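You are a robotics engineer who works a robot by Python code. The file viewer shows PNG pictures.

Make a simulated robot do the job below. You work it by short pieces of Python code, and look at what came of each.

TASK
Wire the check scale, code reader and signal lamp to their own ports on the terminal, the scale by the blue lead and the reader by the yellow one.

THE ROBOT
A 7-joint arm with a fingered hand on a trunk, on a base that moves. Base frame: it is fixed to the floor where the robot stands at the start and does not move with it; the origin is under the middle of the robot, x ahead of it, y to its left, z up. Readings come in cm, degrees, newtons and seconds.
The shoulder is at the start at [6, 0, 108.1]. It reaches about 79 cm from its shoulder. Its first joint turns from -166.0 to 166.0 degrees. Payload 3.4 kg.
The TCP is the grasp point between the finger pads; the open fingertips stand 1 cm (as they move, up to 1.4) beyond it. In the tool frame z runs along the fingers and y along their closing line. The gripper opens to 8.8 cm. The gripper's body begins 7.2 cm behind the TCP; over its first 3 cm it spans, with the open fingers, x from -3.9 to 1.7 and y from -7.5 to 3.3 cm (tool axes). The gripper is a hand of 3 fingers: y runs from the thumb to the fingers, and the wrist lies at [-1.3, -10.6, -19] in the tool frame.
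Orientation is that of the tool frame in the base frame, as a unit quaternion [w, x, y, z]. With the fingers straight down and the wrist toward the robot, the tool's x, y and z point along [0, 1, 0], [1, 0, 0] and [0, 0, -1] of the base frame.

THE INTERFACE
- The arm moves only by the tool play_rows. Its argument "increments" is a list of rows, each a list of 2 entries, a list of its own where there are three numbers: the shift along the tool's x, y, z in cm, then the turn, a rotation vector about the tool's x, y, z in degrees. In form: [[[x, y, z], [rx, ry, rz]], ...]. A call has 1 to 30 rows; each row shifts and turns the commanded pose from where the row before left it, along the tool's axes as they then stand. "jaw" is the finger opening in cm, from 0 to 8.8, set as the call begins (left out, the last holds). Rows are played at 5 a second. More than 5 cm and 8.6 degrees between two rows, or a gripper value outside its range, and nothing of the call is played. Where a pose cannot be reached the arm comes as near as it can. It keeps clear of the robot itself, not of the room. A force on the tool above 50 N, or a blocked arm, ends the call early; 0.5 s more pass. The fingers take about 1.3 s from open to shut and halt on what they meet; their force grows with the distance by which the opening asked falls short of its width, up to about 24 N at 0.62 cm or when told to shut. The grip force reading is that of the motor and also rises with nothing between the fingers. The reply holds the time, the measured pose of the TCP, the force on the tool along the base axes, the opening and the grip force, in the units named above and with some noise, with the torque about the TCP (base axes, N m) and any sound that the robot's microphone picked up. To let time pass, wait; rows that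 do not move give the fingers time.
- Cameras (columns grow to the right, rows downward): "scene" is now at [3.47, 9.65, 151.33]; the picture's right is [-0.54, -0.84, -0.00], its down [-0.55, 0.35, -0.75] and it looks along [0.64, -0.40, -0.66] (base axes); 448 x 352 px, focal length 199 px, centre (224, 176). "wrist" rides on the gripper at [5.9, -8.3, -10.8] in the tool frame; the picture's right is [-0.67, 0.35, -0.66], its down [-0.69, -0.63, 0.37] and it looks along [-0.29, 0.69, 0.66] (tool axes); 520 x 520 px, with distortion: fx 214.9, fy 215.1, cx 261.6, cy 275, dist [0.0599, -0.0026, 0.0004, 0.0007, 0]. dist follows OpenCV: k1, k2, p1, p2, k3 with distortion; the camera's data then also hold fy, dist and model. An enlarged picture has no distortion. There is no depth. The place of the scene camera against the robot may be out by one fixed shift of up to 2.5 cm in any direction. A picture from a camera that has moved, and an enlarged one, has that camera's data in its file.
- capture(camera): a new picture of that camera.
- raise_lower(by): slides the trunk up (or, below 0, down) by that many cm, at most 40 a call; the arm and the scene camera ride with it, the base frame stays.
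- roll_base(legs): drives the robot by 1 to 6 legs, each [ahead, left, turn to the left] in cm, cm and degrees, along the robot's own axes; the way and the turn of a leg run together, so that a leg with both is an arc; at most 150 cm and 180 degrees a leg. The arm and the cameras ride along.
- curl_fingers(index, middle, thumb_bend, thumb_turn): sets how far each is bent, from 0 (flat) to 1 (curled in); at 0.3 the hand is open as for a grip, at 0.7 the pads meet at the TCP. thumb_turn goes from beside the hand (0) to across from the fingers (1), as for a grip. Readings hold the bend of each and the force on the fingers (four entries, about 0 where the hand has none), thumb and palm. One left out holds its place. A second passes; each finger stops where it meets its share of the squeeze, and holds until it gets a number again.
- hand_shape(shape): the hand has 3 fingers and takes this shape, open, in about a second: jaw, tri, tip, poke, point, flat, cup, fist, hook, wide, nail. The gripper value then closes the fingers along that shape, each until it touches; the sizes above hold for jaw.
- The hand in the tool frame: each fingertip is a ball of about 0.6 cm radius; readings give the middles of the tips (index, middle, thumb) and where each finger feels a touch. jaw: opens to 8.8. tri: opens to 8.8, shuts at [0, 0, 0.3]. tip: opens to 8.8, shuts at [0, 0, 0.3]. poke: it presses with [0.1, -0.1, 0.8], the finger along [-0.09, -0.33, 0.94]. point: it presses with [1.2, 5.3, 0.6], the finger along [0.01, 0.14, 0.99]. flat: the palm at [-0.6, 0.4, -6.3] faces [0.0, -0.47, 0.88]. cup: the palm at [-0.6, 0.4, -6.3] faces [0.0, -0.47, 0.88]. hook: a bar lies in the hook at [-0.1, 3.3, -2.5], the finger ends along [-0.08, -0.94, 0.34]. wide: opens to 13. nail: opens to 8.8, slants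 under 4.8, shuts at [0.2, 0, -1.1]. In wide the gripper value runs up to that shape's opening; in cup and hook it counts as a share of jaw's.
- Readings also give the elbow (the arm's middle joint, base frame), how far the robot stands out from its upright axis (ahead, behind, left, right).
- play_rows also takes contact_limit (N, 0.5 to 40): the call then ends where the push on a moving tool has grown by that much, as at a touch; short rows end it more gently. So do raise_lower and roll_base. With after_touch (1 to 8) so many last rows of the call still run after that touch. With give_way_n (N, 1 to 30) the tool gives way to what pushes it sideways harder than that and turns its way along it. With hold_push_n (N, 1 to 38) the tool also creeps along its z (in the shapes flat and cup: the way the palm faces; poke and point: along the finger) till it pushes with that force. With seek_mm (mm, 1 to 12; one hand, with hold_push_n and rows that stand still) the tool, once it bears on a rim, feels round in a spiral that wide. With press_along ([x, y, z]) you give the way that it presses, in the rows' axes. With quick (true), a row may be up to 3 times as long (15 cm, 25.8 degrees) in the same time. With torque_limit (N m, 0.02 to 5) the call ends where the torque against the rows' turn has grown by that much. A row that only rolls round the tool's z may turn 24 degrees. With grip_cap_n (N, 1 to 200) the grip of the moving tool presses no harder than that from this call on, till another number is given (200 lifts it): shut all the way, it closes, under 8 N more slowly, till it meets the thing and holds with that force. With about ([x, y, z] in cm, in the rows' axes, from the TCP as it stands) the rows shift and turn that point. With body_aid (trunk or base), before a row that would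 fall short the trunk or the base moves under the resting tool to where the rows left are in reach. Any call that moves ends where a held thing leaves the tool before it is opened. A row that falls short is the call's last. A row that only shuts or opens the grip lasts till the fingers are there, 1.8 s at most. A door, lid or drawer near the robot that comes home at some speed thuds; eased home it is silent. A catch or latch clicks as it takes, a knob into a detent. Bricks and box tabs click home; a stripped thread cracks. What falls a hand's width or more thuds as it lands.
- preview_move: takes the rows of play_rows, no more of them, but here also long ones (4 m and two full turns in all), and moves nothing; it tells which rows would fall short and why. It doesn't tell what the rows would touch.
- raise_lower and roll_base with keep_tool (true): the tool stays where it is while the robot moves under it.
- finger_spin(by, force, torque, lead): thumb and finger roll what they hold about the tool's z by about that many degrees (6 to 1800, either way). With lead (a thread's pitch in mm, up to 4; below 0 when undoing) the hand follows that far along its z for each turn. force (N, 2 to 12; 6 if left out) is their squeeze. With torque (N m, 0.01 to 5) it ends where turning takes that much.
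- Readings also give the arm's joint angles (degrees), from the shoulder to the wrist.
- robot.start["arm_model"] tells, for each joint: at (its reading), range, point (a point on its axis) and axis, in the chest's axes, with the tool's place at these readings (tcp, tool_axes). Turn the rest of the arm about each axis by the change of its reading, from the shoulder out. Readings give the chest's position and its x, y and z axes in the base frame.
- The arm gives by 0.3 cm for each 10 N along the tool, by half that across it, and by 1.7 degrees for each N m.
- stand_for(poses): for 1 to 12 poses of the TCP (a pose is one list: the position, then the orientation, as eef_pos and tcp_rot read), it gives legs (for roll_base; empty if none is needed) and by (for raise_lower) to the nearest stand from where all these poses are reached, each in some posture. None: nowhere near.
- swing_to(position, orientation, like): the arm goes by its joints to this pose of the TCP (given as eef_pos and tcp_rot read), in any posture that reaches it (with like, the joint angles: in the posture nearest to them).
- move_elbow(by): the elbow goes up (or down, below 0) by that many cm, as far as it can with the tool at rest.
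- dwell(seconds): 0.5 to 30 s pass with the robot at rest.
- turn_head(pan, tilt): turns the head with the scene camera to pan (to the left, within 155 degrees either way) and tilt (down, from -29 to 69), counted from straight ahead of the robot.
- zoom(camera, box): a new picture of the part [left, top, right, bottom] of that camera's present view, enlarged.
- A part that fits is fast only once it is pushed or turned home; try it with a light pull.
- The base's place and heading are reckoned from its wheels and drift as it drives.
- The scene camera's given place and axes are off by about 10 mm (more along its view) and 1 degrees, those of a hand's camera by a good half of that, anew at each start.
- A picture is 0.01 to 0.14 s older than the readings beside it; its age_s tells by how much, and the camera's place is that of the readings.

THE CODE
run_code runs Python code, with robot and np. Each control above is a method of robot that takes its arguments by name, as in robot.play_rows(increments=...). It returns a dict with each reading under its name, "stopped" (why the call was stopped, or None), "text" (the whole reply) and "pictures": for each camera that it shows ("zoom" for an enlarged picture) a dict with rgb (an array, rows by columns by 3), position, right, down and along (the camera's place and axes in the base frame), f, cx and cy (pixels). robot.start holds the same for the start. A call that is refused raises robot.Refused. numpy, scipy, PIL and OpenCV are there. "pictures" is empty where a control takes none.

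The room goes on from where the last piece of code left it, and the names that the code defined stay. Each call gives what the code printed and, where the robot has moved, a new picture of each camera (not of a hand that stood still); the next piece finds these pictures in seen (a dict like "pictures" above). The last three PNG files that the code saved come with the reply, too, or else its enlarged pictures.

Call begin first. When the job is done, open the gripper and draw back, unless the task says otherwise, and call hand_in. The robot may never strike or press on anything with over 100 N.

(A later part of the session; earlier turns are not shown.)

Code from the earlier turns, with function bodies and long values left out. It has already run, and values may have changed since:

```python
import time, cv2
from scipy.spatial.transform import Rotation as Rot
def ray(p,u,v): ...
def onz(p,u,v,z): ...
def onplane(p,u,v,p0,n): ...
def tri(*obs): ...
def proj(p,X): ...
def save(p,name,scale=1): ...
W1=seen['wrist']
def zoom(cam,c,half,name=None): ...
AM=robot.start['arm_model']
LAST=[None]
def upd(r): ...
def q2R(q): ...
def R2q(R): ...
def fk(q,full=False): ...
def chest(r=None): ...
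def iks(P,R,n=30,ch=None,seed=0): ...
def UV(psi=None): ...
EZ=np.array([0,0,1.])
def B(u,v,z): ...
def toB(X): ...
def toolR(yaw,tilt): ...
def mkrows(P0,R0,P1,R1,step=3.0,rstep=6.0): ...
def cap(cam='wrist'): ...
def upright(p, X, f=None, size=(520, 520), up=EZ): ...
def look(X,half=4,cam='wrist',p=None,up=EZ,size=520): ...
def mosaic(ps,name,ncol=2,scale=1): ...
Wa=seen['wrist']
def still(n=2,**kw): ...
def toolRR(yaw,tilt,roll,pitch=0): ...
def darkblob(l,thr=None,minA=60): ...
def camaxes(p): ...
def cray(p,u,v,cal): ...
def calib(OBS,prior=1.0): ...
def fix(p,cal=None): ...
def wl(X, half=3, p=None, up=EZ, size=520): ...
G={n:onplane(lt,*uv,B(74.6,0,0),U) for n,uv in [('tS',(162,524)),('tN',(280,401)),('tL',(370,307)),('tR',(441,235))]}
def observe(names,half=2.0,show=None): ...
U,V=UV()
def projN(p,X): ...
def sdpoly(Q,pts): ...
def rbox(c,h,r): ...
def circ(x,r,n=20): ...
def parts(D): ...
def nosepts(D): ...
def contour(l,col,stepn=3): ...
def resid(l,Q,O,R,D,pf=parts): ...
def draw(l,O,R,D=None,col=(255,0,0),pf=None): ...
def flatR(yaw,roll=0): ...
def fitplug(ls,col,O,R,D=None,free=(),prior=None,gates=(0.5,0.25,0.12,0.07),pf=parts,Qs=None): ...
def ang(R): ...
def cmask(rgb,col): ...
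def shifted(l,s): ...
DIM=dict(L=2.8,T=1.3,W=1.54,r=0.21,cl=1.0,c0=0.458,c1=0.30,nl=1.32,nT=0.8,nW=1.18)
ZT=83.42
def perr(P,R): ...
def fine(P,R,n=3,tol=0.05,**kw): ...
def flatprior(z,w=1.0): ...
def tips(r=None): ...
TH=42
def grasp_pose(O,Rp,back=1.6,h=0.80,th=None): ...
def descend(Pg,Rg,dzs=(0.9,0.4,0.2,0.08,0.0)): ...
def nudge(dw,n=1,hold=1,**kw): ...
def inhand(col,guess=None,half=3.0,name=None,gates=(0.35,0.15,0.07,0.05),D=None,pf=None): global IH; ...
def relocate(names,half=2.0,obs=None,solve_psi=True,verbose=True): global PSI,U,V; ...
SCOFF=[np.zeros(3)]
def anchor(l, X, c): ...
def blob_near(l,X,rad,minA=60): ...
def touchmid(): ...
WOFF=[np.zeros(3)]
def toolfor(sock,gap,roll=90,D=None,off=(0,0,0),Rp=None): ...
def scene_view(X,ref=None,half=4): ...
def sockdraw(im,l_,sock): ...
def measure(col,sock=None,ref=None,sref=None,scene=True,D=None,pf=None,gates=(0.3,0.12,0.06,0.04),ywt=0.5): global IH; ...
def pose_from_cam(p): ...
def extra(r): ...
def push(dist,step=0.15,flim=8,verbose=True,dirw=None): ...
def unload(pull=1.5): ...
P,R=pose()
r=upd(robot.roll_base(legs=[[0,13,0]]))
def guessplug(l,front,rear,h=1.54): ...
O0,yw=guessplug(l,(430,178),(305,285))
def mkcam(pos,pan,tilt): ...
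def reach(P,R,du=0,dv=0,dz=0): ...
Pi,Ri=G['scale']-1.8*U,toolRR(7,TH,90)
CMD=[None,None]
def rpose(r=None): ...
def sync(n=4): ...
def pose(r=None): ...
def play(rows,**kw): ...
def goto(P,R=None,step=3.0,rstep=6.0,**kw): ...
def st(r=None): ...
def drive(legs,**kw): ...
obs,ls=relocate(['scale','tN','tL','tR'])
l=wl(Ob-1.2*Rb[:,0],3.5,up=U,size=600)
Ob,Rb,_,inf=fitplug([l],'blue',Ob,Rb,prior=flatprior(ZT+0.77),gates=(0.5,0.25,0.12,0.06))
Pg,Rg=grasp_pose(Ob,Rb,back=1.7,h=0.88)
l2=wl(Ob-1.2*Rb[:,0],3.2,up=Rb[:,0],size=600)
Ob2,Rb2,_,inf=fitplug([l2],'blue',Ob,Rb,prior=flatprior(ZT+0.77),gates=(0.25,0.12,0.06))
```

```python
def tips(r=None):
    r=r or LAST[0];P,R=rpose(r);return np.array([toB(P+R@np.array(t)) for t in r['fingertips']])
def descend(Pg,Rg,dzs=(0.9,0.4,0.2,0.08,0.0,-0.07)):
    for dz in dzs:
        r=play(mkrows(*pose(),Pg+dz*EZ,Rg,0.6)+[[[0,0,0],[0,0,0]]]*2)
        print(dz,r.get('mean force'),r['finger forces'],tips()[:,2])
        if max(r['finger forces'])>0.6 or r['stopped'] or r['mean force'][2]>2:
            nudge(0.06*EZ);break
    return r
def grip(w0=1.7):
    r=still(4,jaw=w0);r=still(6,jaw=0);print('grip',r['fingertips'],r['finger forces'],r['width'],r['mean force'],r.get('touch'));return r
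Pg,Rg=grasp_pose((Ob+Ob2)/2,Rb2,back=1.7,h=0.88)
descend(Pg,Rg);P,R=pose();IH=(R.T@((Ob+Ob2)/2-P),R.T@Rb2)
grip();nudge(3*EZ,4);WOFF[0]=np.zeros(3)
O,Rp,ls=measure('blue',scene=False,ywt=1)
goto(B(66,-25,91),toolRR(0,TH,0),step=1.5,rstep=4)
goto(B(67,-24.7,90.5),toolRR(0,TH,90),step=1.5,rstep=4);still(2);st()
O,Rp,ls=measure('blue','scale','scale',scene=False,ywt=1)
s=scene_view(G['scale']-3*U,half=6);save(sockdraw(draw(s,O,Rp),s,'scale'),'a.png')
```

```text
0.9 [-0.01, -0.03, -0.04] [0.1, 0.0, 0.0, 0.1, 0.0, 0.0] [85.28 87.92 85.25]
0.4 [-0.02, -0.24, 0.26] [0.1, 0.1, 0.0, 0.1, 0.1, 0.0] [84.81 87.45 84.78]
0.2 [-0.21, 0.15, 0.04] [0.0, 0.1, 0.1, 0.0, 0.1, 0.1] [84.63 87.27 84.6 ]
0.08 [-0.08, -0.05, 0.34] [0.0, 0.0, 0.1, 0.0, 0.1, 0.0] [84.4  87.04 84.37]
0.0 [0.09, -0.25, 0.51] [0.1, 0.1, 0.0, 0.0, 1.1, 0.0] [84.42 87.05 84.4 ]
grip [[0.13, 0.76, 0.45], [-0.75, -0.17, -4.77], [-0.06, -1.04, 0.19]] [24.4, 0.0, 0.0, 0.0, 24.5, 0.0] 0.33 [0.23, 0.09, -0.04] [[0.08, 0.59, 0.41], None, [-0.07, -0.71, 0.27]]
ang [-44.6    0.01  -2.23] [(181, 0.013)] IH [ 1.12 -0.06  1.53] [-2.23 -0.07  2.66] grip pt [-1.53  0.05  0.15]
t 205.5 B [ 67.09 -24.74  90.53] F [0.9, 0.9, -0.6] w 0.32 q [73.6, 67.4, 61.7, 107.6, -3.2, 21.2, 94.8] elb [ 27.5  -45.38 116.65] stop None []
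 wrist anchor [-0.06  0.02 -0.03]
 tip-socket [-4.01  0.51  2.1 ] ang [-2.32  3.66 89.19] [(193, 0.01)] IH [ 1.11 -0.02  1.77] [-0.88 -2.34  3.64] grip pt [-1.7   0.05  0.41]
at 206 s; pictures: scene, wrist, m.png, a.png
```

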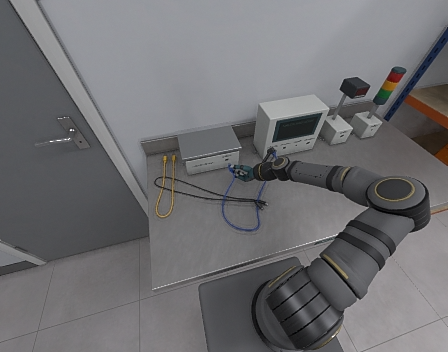

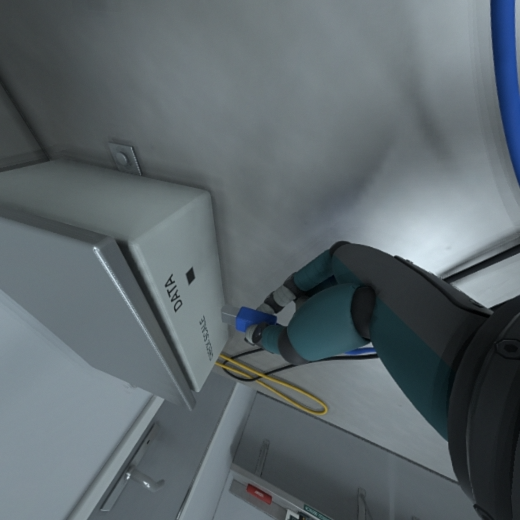

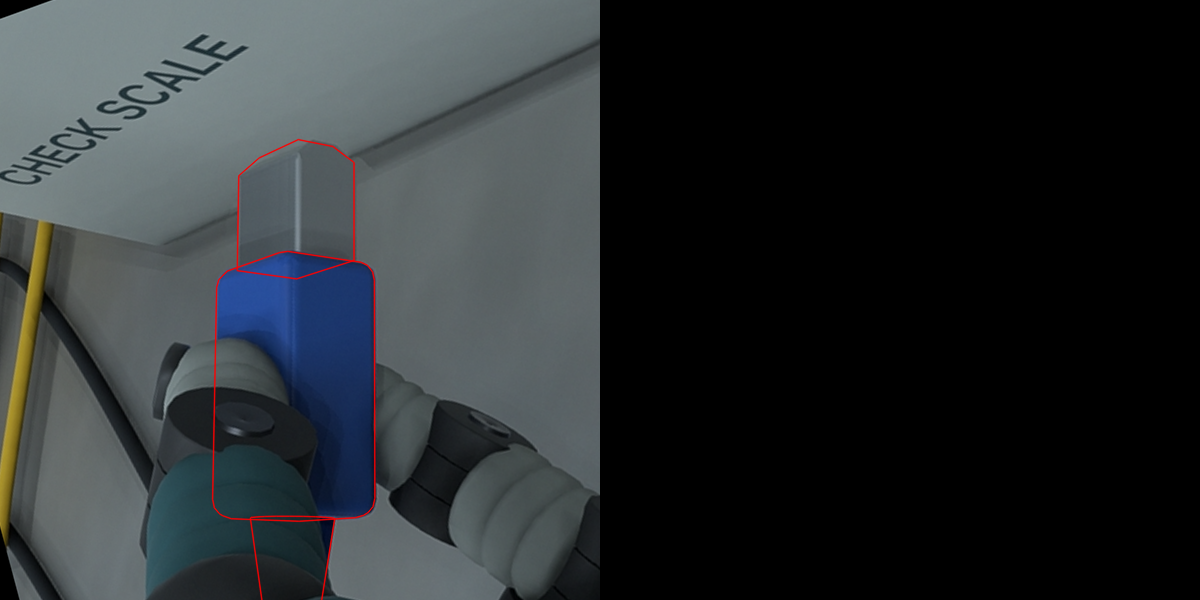

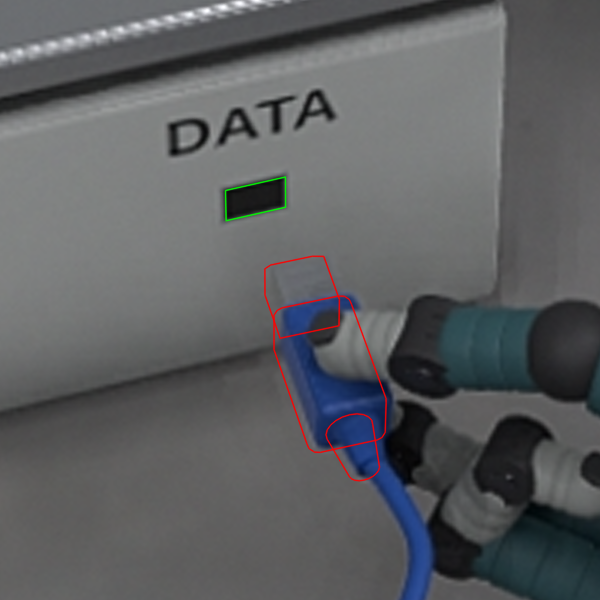

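```python
def correct(O,Rp,sock,gap,roll=90,D=None,step=0.8,rot=True):
    # move so that the measured plug pose goes to the wanted one
    Rw=flatR(0,roll) if rot else Rp;nl=(D or DIM)['nl']
    if roll is None and rot:
        ax=np.cross(Rp[:,0],U);Rw=Rot.from_rotvec(ax/np.linalg.norm(ax)*np.arcsin(np.linalg.norm(ax))).as_matrix()@Rp
    Ow=G[sock]-gap*U-nl*Rw[:,0]
    dR=Rw@Rp.T;P,R=pose()
    Pt=P+WOFF[0]
    goto(Ow+dR@(Pt-O)-WOFF[0],dR@R,step=step,rstep=3);still(2)
O,Rp,ls=measure('blue','scale','scale','scale')
correct(O,Rp,'scale',1.6);st()
O,Rp,ls=measure('blue','scale','scale','scale')
correct(O,Rp,'scale',0.9);st()
O,Rp,ls=measure('blue','scale','scale','scale')
```

```text
wrist anchor [-0.06  0.02 -0.03]
 scene anchor [-0.02 -0.03 -0.01]
 tip-socket [-4.09  0.28  2.23] ang [-3.04  3.7  86.76] [(187, 0.011), (105, 0.013)] IH [ 1.19 -0.15  1.56] [-3.34 -3.14  3.61] grip pt [-1.63 -0.09  0.2 ]
t 207.6 B [ 69.63 -25.03  88.59] F [0.1, 0.3, 0.2] w 0.32 q [66.9, 74.0, 59.7, 93.9, -5.8, 31.9, 97.2] elb [ 30.39 -44.64 113.7 ] stop None []
 wrist anchor [-0.19  0.02 -0.11]
 scene anchor [ 0.02 -0.01  0.02]
 tip-socket [-1.68  0.03 -0.01] ang [ 0.6  -0.37 91.19] [(183, 0.011), (113, 0.014)] IH [ 1.23 -0.23  1.6 ] [-2.16 -2.52  3.25] grip pt [-1.72 -0.09  0.24]
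t 209.2 B [ 70.36 -25.08  88.53] F [0.9, -1.3, 0.3] w 0.32 q [65.5, 73.5, 59.3, 93.1, -5.8, 30.5, 97.6] elb [ 30.73 -44.49 114.1 ] stop None []
 wrist anchor [-0.06 -0.01 -0.06]
 scene anchor [-0.02  0.01 -0.02]
 tip-socket [-0.87 -0.    0.03] ang [-0.3   0.15 89.04] [(181, 0.012), (118, 0.013)] IH [ 1.13 -0.2   1.57] [-3.11 -2.85  3.38] grip pt [-1.62 -0.08  0.28]
at 209 s; pictures: scene, wrist, m.png
```

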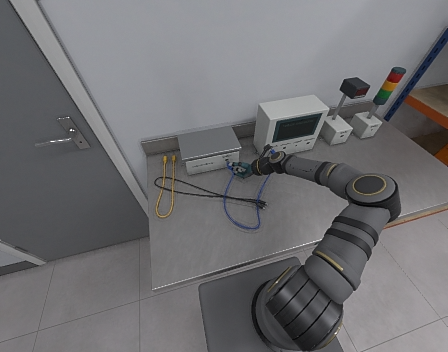

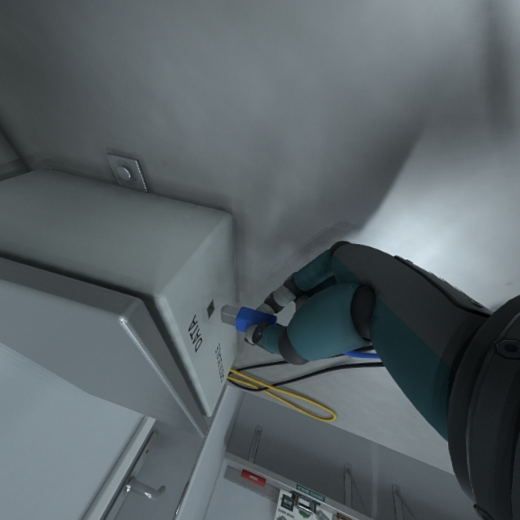

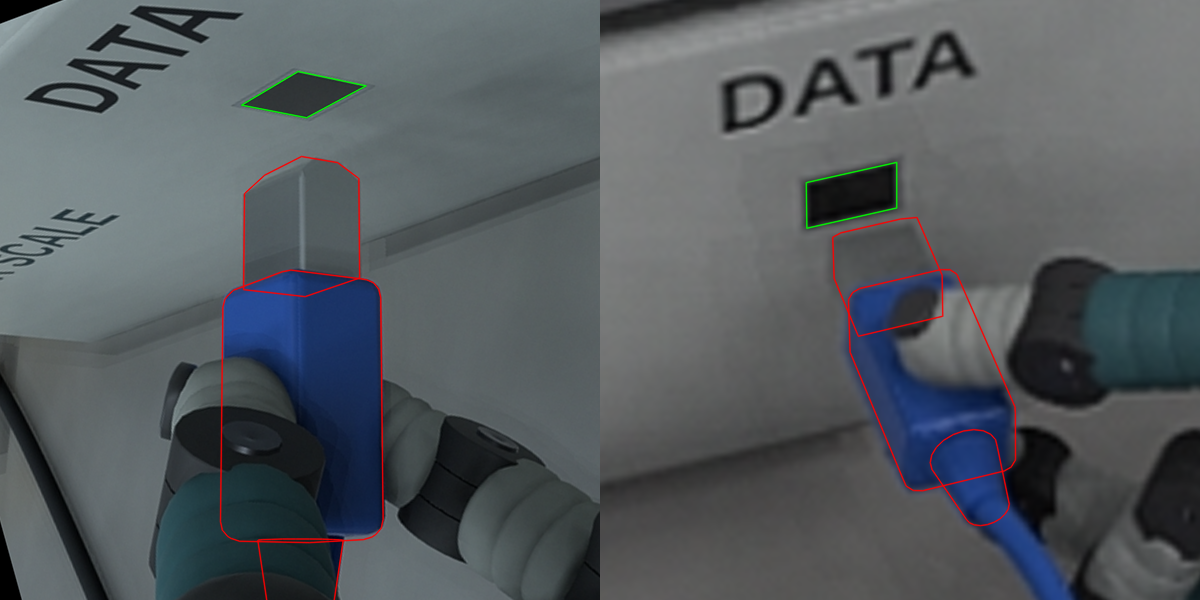

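```python
def push_home(maxd=3.2,step=0.15,flim=19,after=2):
    tot=0;snap=None
    while tot<maxd:
        r=nudge(U*step,hold=2);tot+=step
        F=toB(np.array(r['mean force']));ex=extra(r)
        print(round(tot,2),toB(rpose()[0]),F,r['torque'],r['finger forces'][0],r['finger forces'][4],ex)
        if snap is not None: snap+=1
        elif any('snap' in e or 'click' in e for e in ex): snap=0
        if (snap is not None and snap>=after) or -F[0]>flim or r['stopped']: break
    return snap is not None
nudge(0.6*U,2)
r=push(1.0,0.2,flim=7)
O,Rp,ls=measure('blue','scale')
```

```text
0.2 [ 71.07 -25.14  88.45] [-0.13 -0.1  -0.1 ] [0.0, 0.0, 0.02] 22.9 22.7 0.32 90.6 []
0.4 [ 71.27 -25.14  88.45] [-0.31 -0.24 -0.31] [-0.01, 0.01, -0.04] 22.9 22.7 0.32 90.0 []
0.6 [ 71.47 -25.14  88.45] [-1.11 -0.14 -0.88] [0.02, 0.0, 0.0] 25.0 24.6 0.36 89.7 []
0.8 [ 71.67 -25.14  88.45] [-3.82 -0.39 -0.05] [-0.01, 0.02, 0.02] 25.2 24.9 0.37 89.3 []
1.0 [ 71.87 -25.14  88.45] [-6.76 -0.25 -0.78] [-0.04, 0.03, -0.02] 25.7 24.8 0.39 88.9 []
 tip-socket [ 0.42 -0.12  0.06] ang [-1.76  1.58 88.12] [(201, 0.01), (101, 0.018)] IH [ 0.95 -0.19  1.31] [-4.04 -4.33  4.79] grip pt [-1.3  -0.    0.24]
at 215 s; pictures: scene, wrist, m.png
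```

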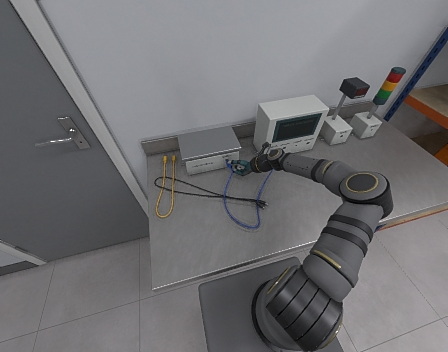

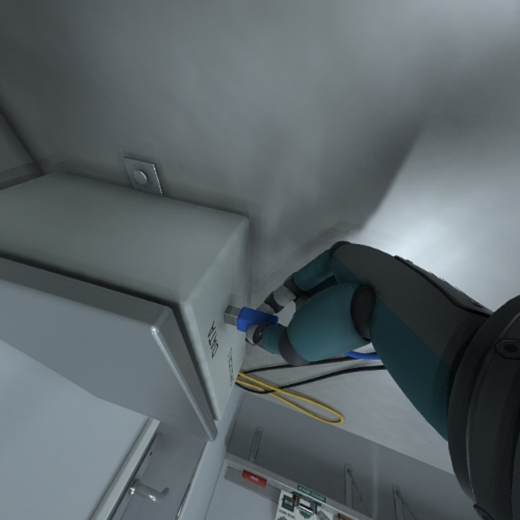

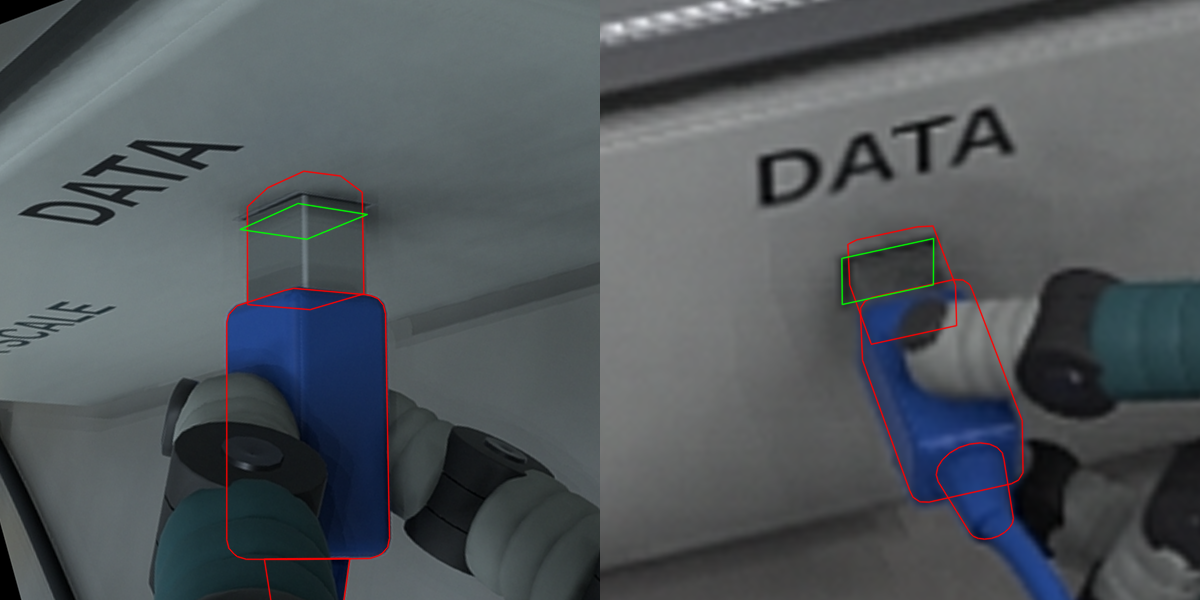

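```python
ok=push_home(maxd=0.6,flim=12)
O,Rp,ls=measure('blue','scale')
```

```text
0.15 [ 71.98 -25.1   88.44] [-6.58 -0.3  -0.22] [-0.03, 0.01, 0.04] 25.0 24.8 []
0.3 [ 72.02 -25.09  88.44] [-6.96 -0.04  0.41] [-0.05, 0.0, 0.03] 24.8 24.9 []
0.45 [ 72.12 -25.    88.45] [-8.39 -0.79  0.48] [0.0, -0.02, 0.0] 24.9 25.4 []
0.6 [ 72.11 -25.08  88.38] [-10.59  -0.89  -0.7 ] [-0.02, 0.05, -0.01] 24.6 24.2 []
 tip-socket [ 0.87 -0.09  0.12] ang [-1.19  1.36 86.21] [(200, 0.013), (111, 0.016)] IH [ 0.81 -0.24  1.23] [-5.96 -3.84  4.51] grip pt [-1.11 -0.16  0.22]
at 220 s; pictures: scene, wrist, m.png
```

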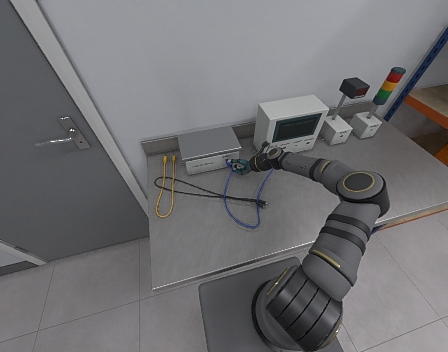

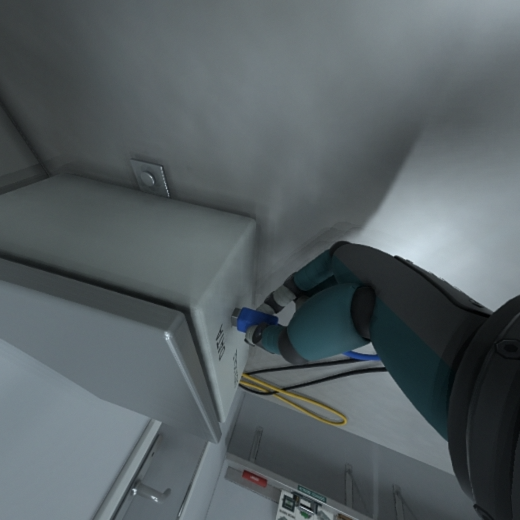

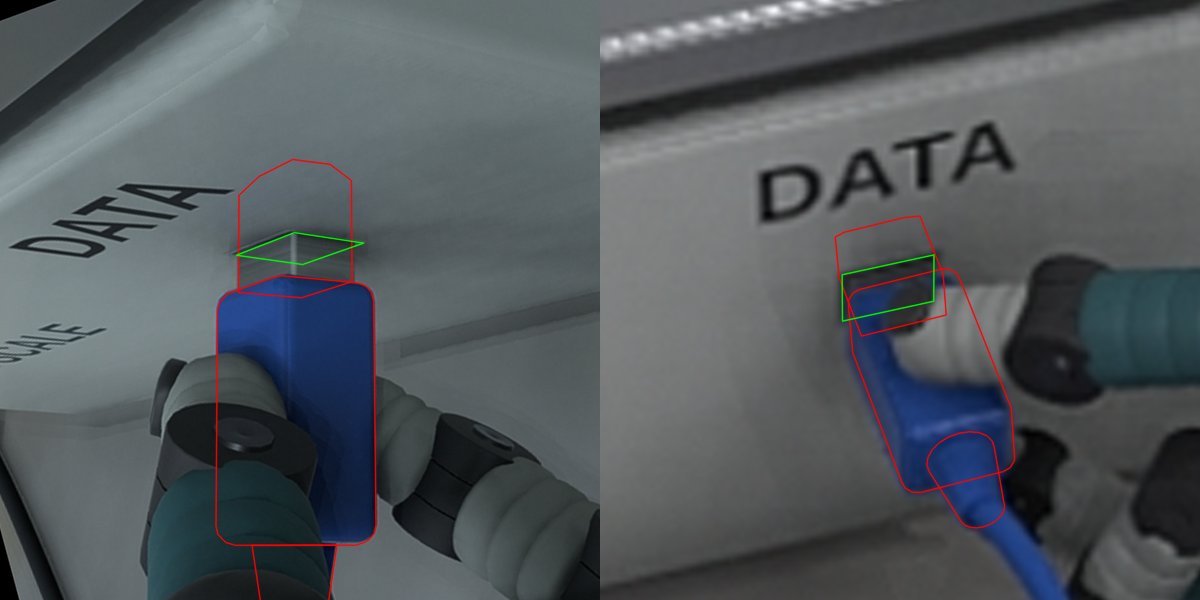

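```python
ok=push_home(maxd=1.5,flim=21);print(ok)
def unload(pull=-1.0):
    for i in range(14):
        r=nudge(-0.15*U,hold=2);F=toB(np.array(r['mean force']));print(' back',F,extra(r))
        if F[0]>pull: break
def release(sock,w=2.3):
    r=still(6,jaw=w);print(r['finger forces'],r['mean force'],r['width'],r.get('touch'))
    P,R=pose()
    r=nudge(-2.5*R[:,2],4,contact_limit=4);st();print(r['finger forces'])
    l=wl(G[sock]-1.2*U,3,up=U,size=600);s=scene_view(G[sock]-1.2*U)
    mosaic([l,s],'a.png')
if ok:
    unload();release('scale')
```

```text
0.15 [ 72.31 -25.03  88.43] [-11.71  -0.25   0.34] [0.01, -0.01, 0.0] 24.5 24.1 []
0.3 [ 72.48 -25.06  88.37] [-11.54  -0.74   0.65] [-0.06, 0.01, 0.0] 24.4 24.9 []
0.45 [ 72.69 -25.08  88.44] [-10.55  -0.94   0.96] [-0.06, 0.01, 0.06] 24.5 24.2 ['heard: snap']
0.6 [ 72.74 -25.09  88.42] [-12.8   -1.03   0.73] [-0.04, -0.01, 0.05] 24.5 24.9 []
0.75 [ 72.69 -25.04  88.52] [-15.2   -0.4    0.46] [0.0, 0.0, 0.03] 25.1 24.7 []
True
 back [-13.74  -0.67  -0.41] []
 back [-10.92  -0.14   0.31] []
 back [-7.87 -0.02 -1.26] []
 back [-6.22 -0.46  0.39] []
 back [-2.63 -0.2   0.1 ] []
 back [ 0.8  -0.21  0.43] []
[0.0, 0.0, 0.0, 0.1, 0.1, 0.0] [0.31, 0.01, 0.12] 2.5 None
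t 234.0 B [ 70.84 -27.03  88.43] F [-0.1, 0.5, 0.1] w 2.5 q [65.4, 74.0, 58.6, 89.3, -4.6, 33.9, 95.7] elb [ 31.03 -44.46 113.92] stop None []
[0.0, 0.0, 0.0, 0.0, 0.0, 0.0]
at 234 s; pictures: scene, wrist, a.png
```

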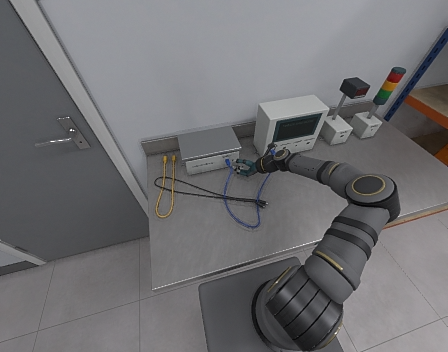

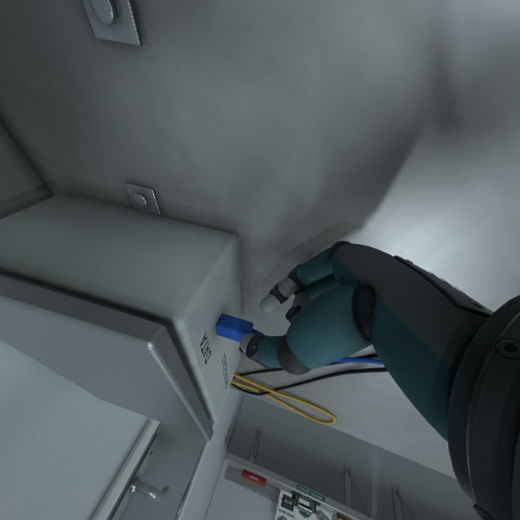

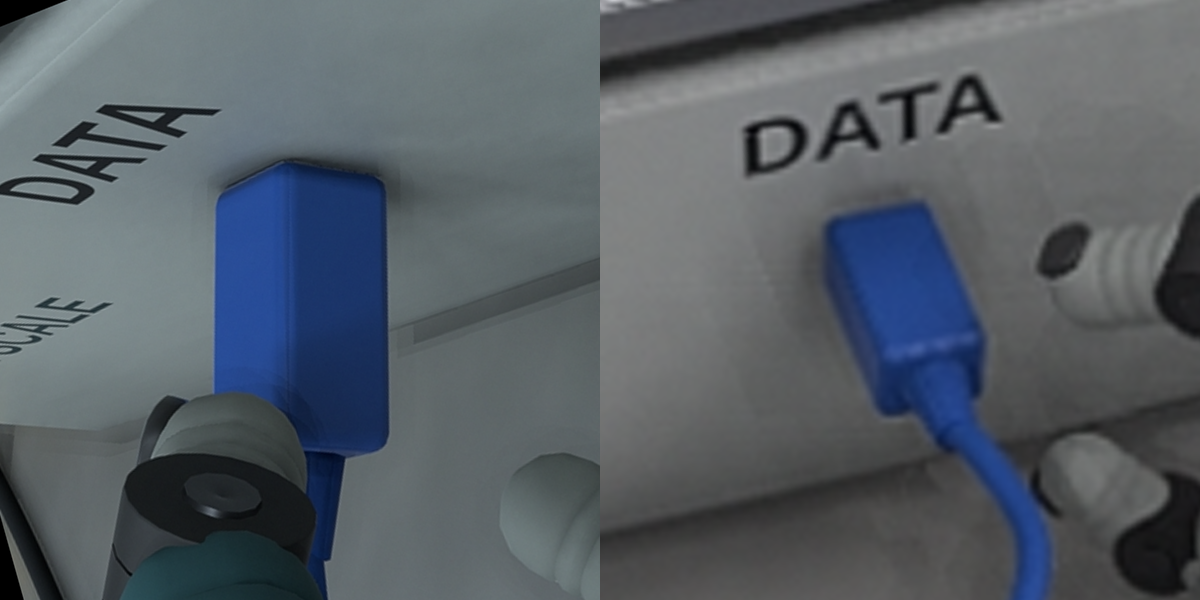

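```python
P,R=pose();nudge(-1.5*R[:,2],2)
nudge(B(-1,0,7),4)
goto(B(64,-30,100),toolRR(0,TH,45));goto(B(60,-42,102),toolRR(0,TH,45));st()
def topview(p,u0,u1,v0,v1,z=ZT+0.3,res=14):
    us=np.linspace(u1,u0,int((u1-u0)*res));vs=np.linspace(v1,v0,int((v1-v0)*res))
    vv,uu=np.meshgrid(vs,us);X=uu[...,None]*U+vv[...,None]*V+z*EZ
    d=X-p['position'];zz=d@p['along'];x=d@p['right']/zz;y=d@p['down']/zz
    if p.get('dist') is not None:
        k1,k2,p1,p2,k3=p['dist'];r2=x*x+y*y;s=1+k1*r2+k2*r2*r2;x,y=x*s,y*s
    x[zz<0]=99
    im=cv2.remap(p['rgb'],(p['cx']+p['f']*x).astype(np.float32),(p['cy']+p.get('fy',p['f'])*y).astype(np.float32),cv2.INTER_CUBIC)
    for u in range(int(np.ceil(u0/10)*10),int(u1)+1,10):
        y_=int((u1-u)*res);cv2.line(im,(0,y_),(12,y_),(255,255,0),1);cv2.putText(im,str(u),(14,y_+4),0,0.4,(255,255,0),1)
    for v in range(int(np.ceil(v0/10)*10),int(v1)+1,10):
        x_=int((v1-v)*res);cv2.line(im,(x_,0),(x_,12),(255,255,0),1);cv2.putText(im,str(v),(x_-10,24),0,0.4,(255,255,0),1)
    return im
def scenetop(u0,u1,v0,v1,res=14,name='top.png'):
    p=cap('scene');p=dict(p,position=p['position']+SCOFF[0])
    c=np.array([proj(p,B(u,v,ZT)) for u in(u0,u1) for v in(v0,v1)]);lo=np.maximum(c.min(0),0);hi=np.minimum(c.max(0),[448,352])
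    half=min(224,max((hi-lo)[0]/2,(hi-lo)[1]/2*448/352));z=zoom('scene',(lo+hi)/2,half);z=dict(z,position=z['position']+SCOFF[0])
    im=topview(z,u0,u1,v0,v1,res=res);save(im,name);return z
z=scenetop(33,93,-52,12)
```

```text
t 240.2 B [ 60.05 -41.83 102.05] F [-0.4, -1.4, -0.5] w 2.5 q [96.6, 23.7, 69.1, 113.3, -8.5, 30.3, 89.1] elb [ 19.69 -34.21 131.53] stop None []
at 240 s; pictures: scene, wrist, top.png
```

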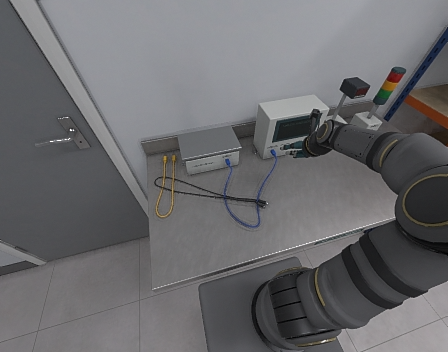

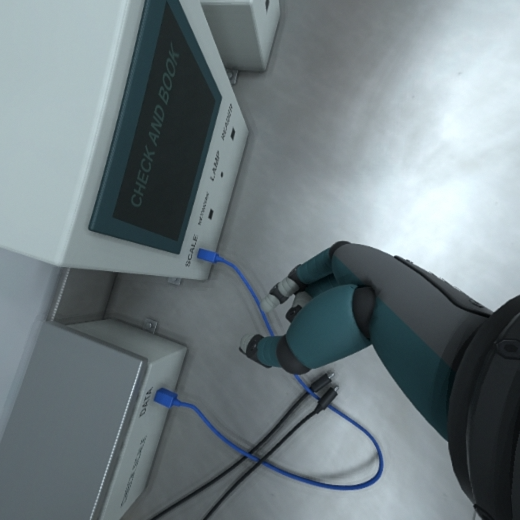

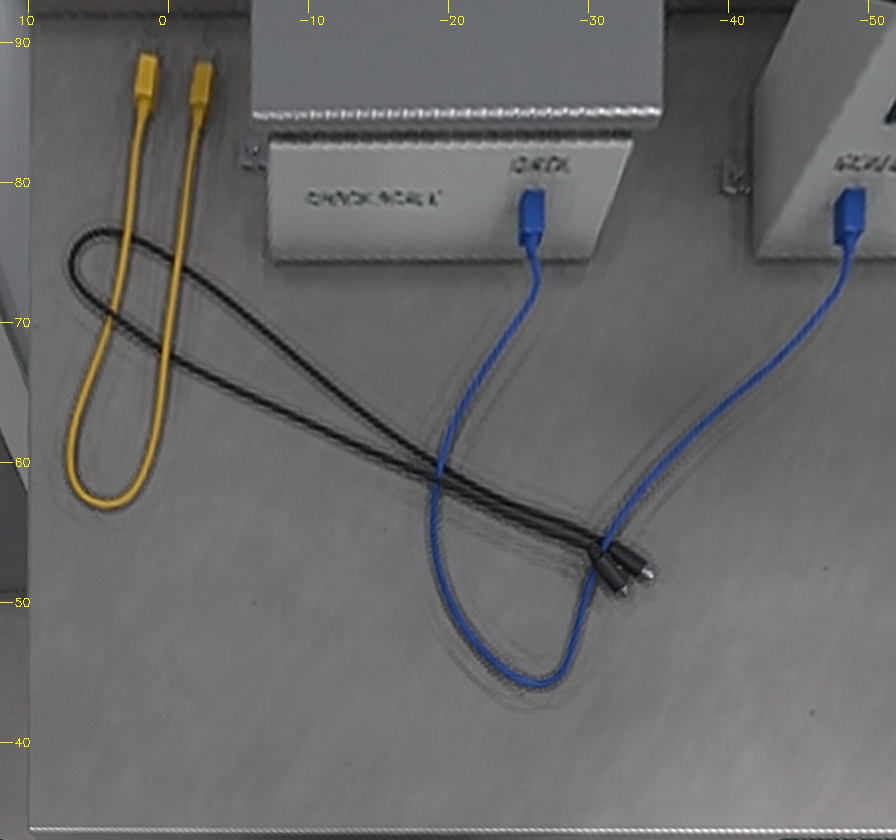

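```python
goto(B(60,-32,103),toolR(0,TH));st()
drive([[0,33,0],[2.5,0,0]]);st()
r=upd(robot.turn_head(pan=-10,tilt=45))
goto(B(78,2,97),toolR(0,TH));still(2);st()
l=wl(B(86,-0.5,84.2),6,up=U,size=700);save(l,'a.png')
```

```text
t 242.9 B [ 60.24 -31.85 103.1 ] F [0.3, -0.3, -0.4] w 2.5 q [90.8, -34.2, 83.8, 132.3, -21.9, 14.0, 127.4] elb [ 21.33  -8.13 129.93] stop None []
base [15.44, 9.48, -5.7] [ 14.56  10.72 108.28] None []
t 246.7 B [ 63.05   1.13 103.16] F [-1.0, -0.4, -0.1] w 2.5 q [91.0, -34.1, 83.9, 132.2, -21.9, 14.0, 127.2] elb [ 24.25  24.87 130.25] stop None []
t 250.2 B [77.87  2.03 97.  ] F [-1.5, 0.3, -0.5] w 2.5 q [134.5, -51.5, 122.3, 95.7, -10.7, 18.3, 126.5] elb [ 38.37  23.66 123.21] stop None []
at 250 s; pictures: scene, wrist, a.png
```

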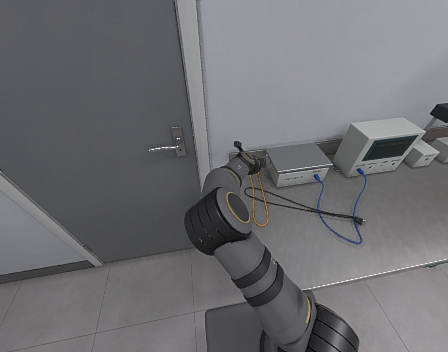

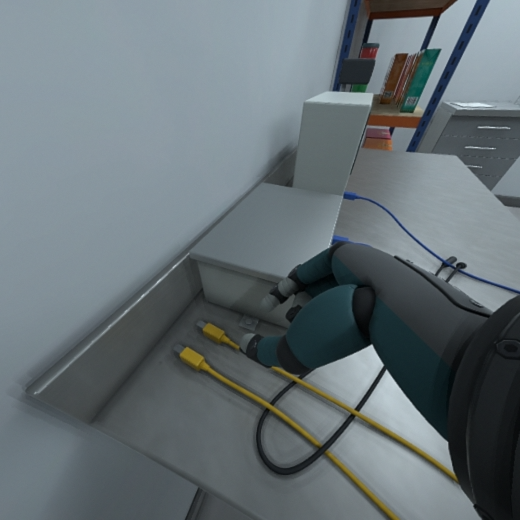

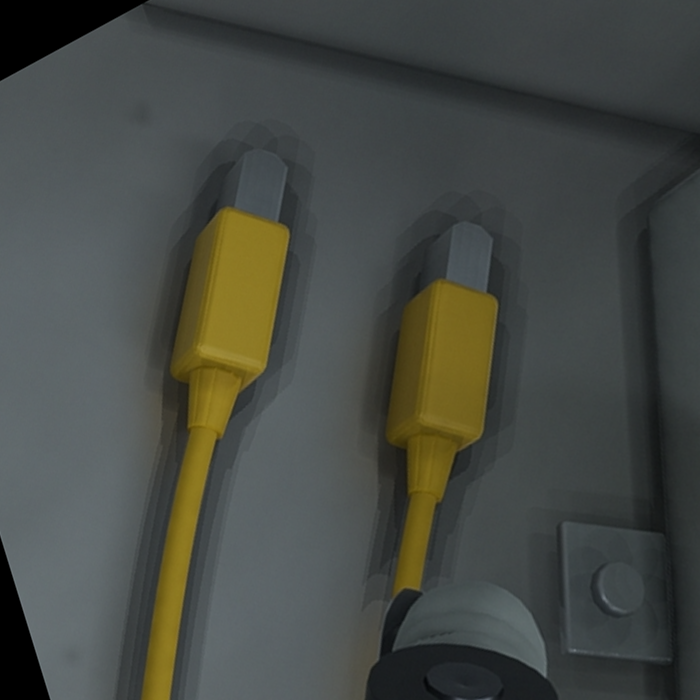

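```python
O0,yw=guessplug(l,(258,217),(225,360));Oy1,Ry1,_,inf=fitplug([l],'yellow',O0,flatR(yw),prior=flatprior(ZT+0.77),gates=(0.3,0.12,0.06));print(toB(Oy1),ang(Ry1),inf)
O0,yw=guessplug(l,(470,288),(447,420));Oy2,Ry2,_,inf=fitplug([l],'yellow',O0,flatR(yw),prior=flatprior(ZT+0.77),gates=(0.3,0.12,0.06));print(toB(Oy2),ang(Ry2),inf)
print('backsplash',toB(onz(l,150,10,ZT)),toB(onz(l,690,135,ZT)),'scale side',toB(onz(l,665,400,ZT)))
goto(B(62,2,105),toolR(0,TH));st()
q0=np.array(LAST[0]['joint angles']);P,R=pose()
sol=iks(P,R,16)
for q,e in sol: print(q.round(0),toB(e))
def jpath(q0,q1,n=8):
    c,C=chest()
    for t in np.linspace(0,1,n+1):
        p,r,pts=fk(q0+(q1-q0)*t,True);print('  ',toB(C@p+c),'wrist',toB(C@pts[5]+c),'elbow',toB(C@pts[3]+c))
q1=q0.copy();q1[0]-=180;q1[1]*=-1;q1[2]-=180;print(q1);jpath(q0,q1)
```

```text
[87.89  1.5  84.21] [-8.9   0.04  0.71] [(174, 0.008)]
[87.28 -2.45 84.21] [-8.78  0.12  0.44] [(172, 0.011)]
backsplash [92.31  3.11 83.42] [92.29 -8.49 83.42] scale side [86.35 -7.42 83.42]
t 252.1 B [ 61.9    1.95 105.01] F [0.1, 0.0, 0.6] w 2.5 q [81.3, -33.3, 75.3, 133.3, -20.8, 18.1, 124.6] elb [ 22.1   24.69 130.66] stop None []
[ 46.  -9.  48. 133. -69.  36. 161.] [ 21.53  13.77 134.22]
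[ 85. -41.  76. 133.   6.  18. 101.] [ 22.81  27.58 128.2 ]
[ -93.   48. -104.  133.   26.   19.   84.] [ 23.38  29.53 126.31]
[ 27.  -7.  30. 133. 108. -38. -17.] [ 21.58  12.32 134.35]
[  90.  -58.   75.  133. -130.  -25. -116.] [ 24.54  32.32 122.64]
[ 91.  31. 105. 133.  86. -68. -13.] [ 23.78  -1.89 130.99]
[-79. -19. -69. 133.  93. -57. -13.] [ 22.62   3.09 133.2 ]
[ 86. -47.  76. 133.  23.  19.  87.] [ 23.27  29.21 126.65]
[-34.  -7. -28. 133. 103. -44. -15.] [ 21.77   9.41 134.36]
[ -98.7   33.3 -104.7  133.3  -20.8   18.1  124.6]
   [ 62.02   2.03 104.85] wrist [ 48.33  12.55 118.12] elbow [ 22.26  24.65 130.37]
   [ 62.55   4.27 108.87] wrist [ 46.69  11.47 121.93] elbow [ 18.6   19.99 132.61]
   [ 62.69   5.21 108.03] wrist [ 46.58   9.32 122.08] elbow [ 18.22  14.92 133.94]
   [ 62.51   5.87 103.47] wrist [ 47.75   7.79 119.36] elbow [ 20.59  11.31 134.4 ]
   [61.43  6.14 97.5 ] wrist [ 49.05   7.45 115.36] elbow [ 24.28  10.36 134.18]
   [59.81  5.18 92.9 ] wrist [ 49.74   7.85 112.01] elbow [ 27.5   12.25 133.51]
   [59.07  3.01 92.01] wrist [ 49.93   8.62 110.95] elbow [ 28.72  16.26 132.59]
   [60.17  1.28 96.1 ] wrist [ 49.72  10.05 113.06] elbow [ 27.01  20.95 131.54]
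   [ 62.01   2.03 104.86] wrist [ 48.33  12.55 118.13] elbow [ 22.26  24.65 130.38]
at 252 s; pictures: scene, wrist
```

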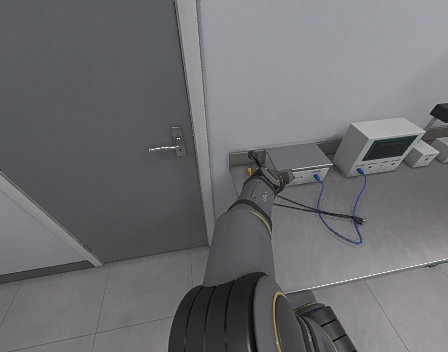

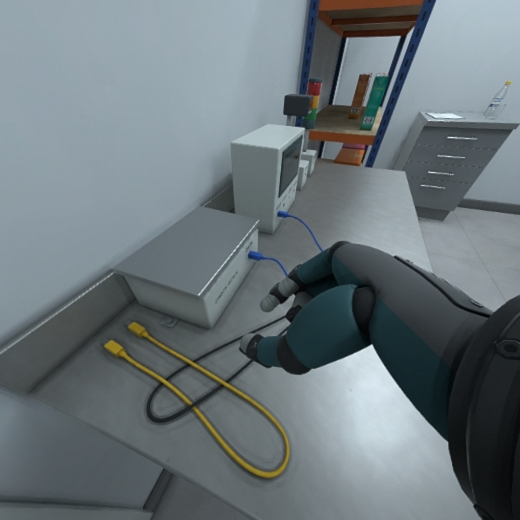

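```python
goto(B(66,3,112),toolR(0,TH));st()
q0=np.array(LAST[0]['joint angles']);P,R=pose()
q1=q0.copy();q1[0]-=180;q1[1]*=-1;q1[2]-=180;print(q1);jpath(q0,q1,6)
try:
    r=upd(robot.swing_to(position=[float(x) for x in P],orientation=R2q(R),like=[float(x) for x in q1]));sync();st()
except robot.Refused as e: print('refused',e)
```

```text
t 253.3 B [ 65.81   3.   111.99] F [-0.4, -0.7, -0.1] w 2.5 q [82.7, -25.6, 75.7, 117.1, -23.4, 32.1, 120.1] elb [ 23.08  21.51 132.04] stop None []
[ -97.3   25.6 -104.3  117.1  -23.4   32.1  120.1]
   [ 66.03   3.04 111.79] wrist [ 52.38  13.58 125.07] elbow [ 22.97  21.54 131.98]
   [ 65.59   3.38 115.78] wrist [ 50.    10.71 129.09] elbow [ 19.65  16.51 133.73]
   [ 65.92   2.78 112.53] wrist [ 50.86   7.4  127.56] elbow [ 20.69  11.84 134.38]
   [ 66.06   2.71 105.88] wrist [ 53.21   6.38 123.06] elbow [ 24.27  10.29 134.18]
   [ 65.51   2.3  101.23] wrist [ 54.78   7.55 119.43] elbow [ 27.35  12.57 133.52]
   [ 65.61   1.68 102.87] wrist [ 54.79  10.04 119.81] elbow [ 27.29  17.26 132.75]
   [ 66.03   3.04 111.79] wrist [ 52.37  13.58 125.08] elbow [ 22.96  21.54 131.98]
t 259.4 B [ 66.     3.   112.05] F [0.2, 0.9, -1.3] w 2.5 q [-95.0, 28.3, -103.2, 116.7, -18.7, 31.5, 117.1] elb [ 23.23  22.6  131.74] stop None []
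at 259 s; pictures: scene, wrist
```

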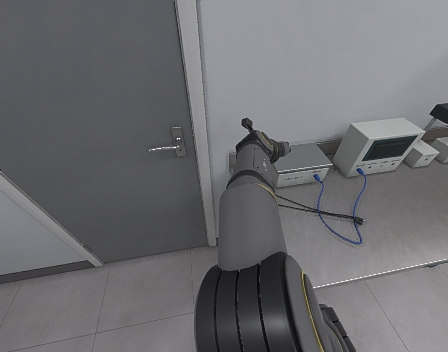

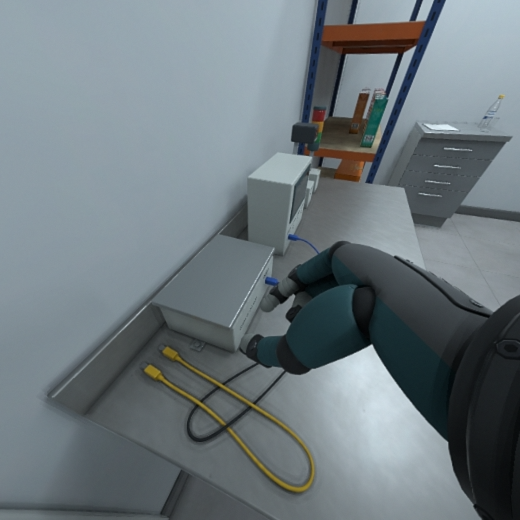

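```python
Pg,Rg=grasp_pose(Oy1,Ry1,back=1.7,h=0.88);print(reach(Pg,Rg))
print(robot.preview_move(increments=mkrows(*pose(),Pg,Rg))['text'])
goto(Pg+8*EZ-2*U,Rg,jaw=2.5);goto(Pg+2.0*EZ,Rg,step=1.5);still(2);st()
l2=wl(Oy1-1.2*Ry1[:,0],3.2,up=Ry1[:,0],size=600)
Ob2,Rb2,_,inf=fitplug([l2],'yellow',Oy1,Ry1,prior=flatprior(ZT+0.77),gates=(0.25,0.12,0.06));print(toB(Ob2),ang(Rb2),inf)
save(draw(l2,Ob2,Rb2),'a.png')
```

```text
54.49917475598705
every row is in reach
fingertips at the last pose, as now bent (base frame): [[85.5, -7.8, 84.2], [82.6, -4.9, 86.9], [86.3, -4.3, 84.3]]
t 264.6 B [85.98  1.83 86.31] F [0.1, 0.2, 0.6] w 2.65 q [-27.6, 81.9, -53.4, 52.5, 0.6, 37.8, 135.6] elb [ 45.17  20.04 109.94] stop None []
[87.85  1.49 84.18] [-8.71  0.16 -0.11] [(176, 0.01)]
at 265 s; pictures: scene, wrist, a.png
```

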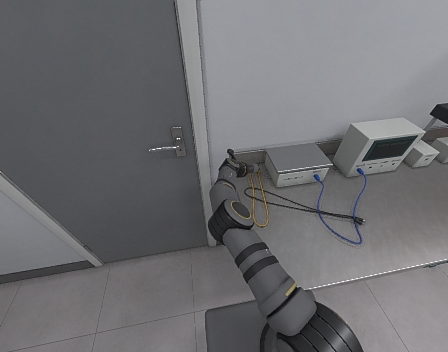

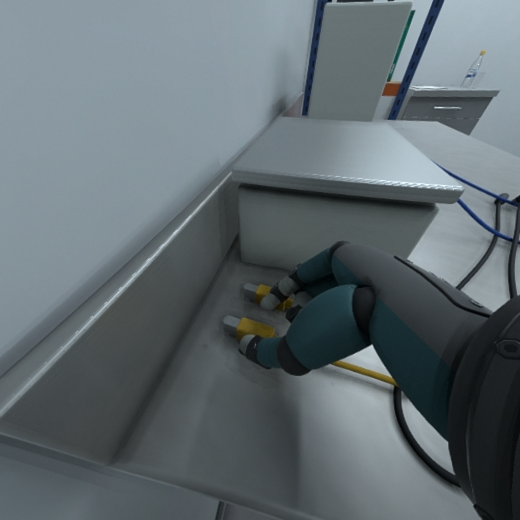

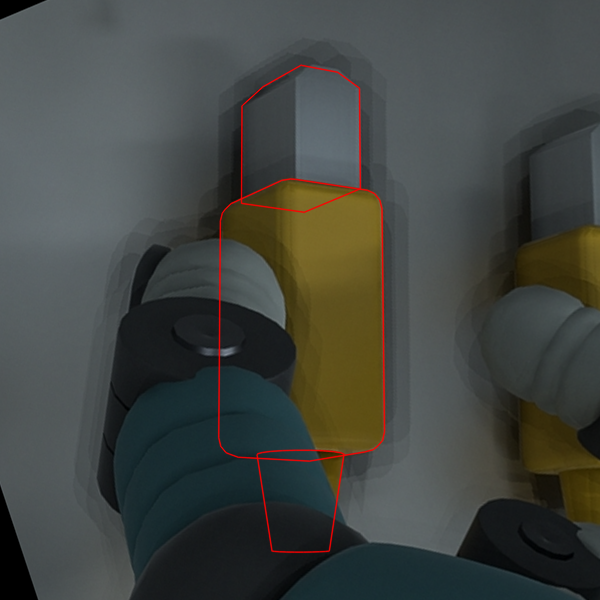

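```python
Pg,Rg=grasp_pose((Oy1+Ob2)/2,Rb2,back=1.7,h=0.88)
descend(Pg,Rg);P,R=pose();IH=(R.T@((Oy1+Ob2)/2-P),R.T@Rb2)
grip();nudge(3*EZ,4);WOFF[0]=np.zeros(3)
O,Rp,ls=measure('yellow',scene=False,ywt=1)
goto(B(85,2,100),toolRR(-5,TH,0,25),step=1.2,rstep=3);st()
goto(B(84,2,110),toolRR(0,TH,0,40),step=1.2,rstep=3);st()
O,Rp,ls=measure('yellow',scene=False,ywt=1)
s=look(B(72,-2,92)-SCOFF[0],22,cam='scene',size=700);save(s,'a.png')
```

```text
0.9 [0.39, -0.45, 0.14] [0.1, 0.0, 0.0, 0.0, 0.0, 0.1] [85.01 87.72 85.06]
0.4 [-0.04, -0.02, -0.07] [0.0, 0.0, 0.1, 0.0, 0.1, 0.0] [84.54 87.25 84.59]
0.2 [-0.09, 0.21, 0.64] [0.0, 0.0, 0.0, 0.0, 0.1, 0.0] [84.27 86.98 84.32]
0.08 [0.18, -0.44, 1.37] [0.1, 0.1, 0.1, 0.1, 1.7, 0.1] [84.15 86.89 84.33]
grip [[0.1, 0.9, 0.15], [-0.68, -0.16, -4.85], [0.08, -0.99, 0.09]] [21.9, 0.0, 0.1, 0.0, 21.9, 0.1] 1.07 [-0.21, 0.11, 0.01] [[0.09, 0.73, 0.23], None, [0.15, -0.55, 0.14]]
ang [-6.69  0.63  1.98] [(162, 0.009)] IH [ 1.26 -0.01  1.68] [ 1.99 -0.6   2.03] grip pt [-1.86 -0.01  0.39]
t 280.7 B [84.88  2.05 99.84] F [1.0, 0.4, -0.9] w 1.1 q [-48.0, 77.1, -73.1, 83.2, 3.0, 12.4, 151.0] elb [ 40.31  27.28 113.2 ] stop None []
t 283.4 B [ 83.96   1.94 109.81] F [-0.8, -0.5, -0.4] w 1.1 q [-54.0, 75.7, -83.4, 93.3, 7.8, -1.2, 153.4] elb [ 38.52  28.77 114.56] stop None []
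ang [ 2.07 41.01 -3.04] [(194, 0.012)] IH [1.22 0.06 1.65] [-1.69 -1.05  1.55] grip pt [-1.79  0.05  0.42]
at 284 s; pictures: scene, wrist, m.png, a.png
```

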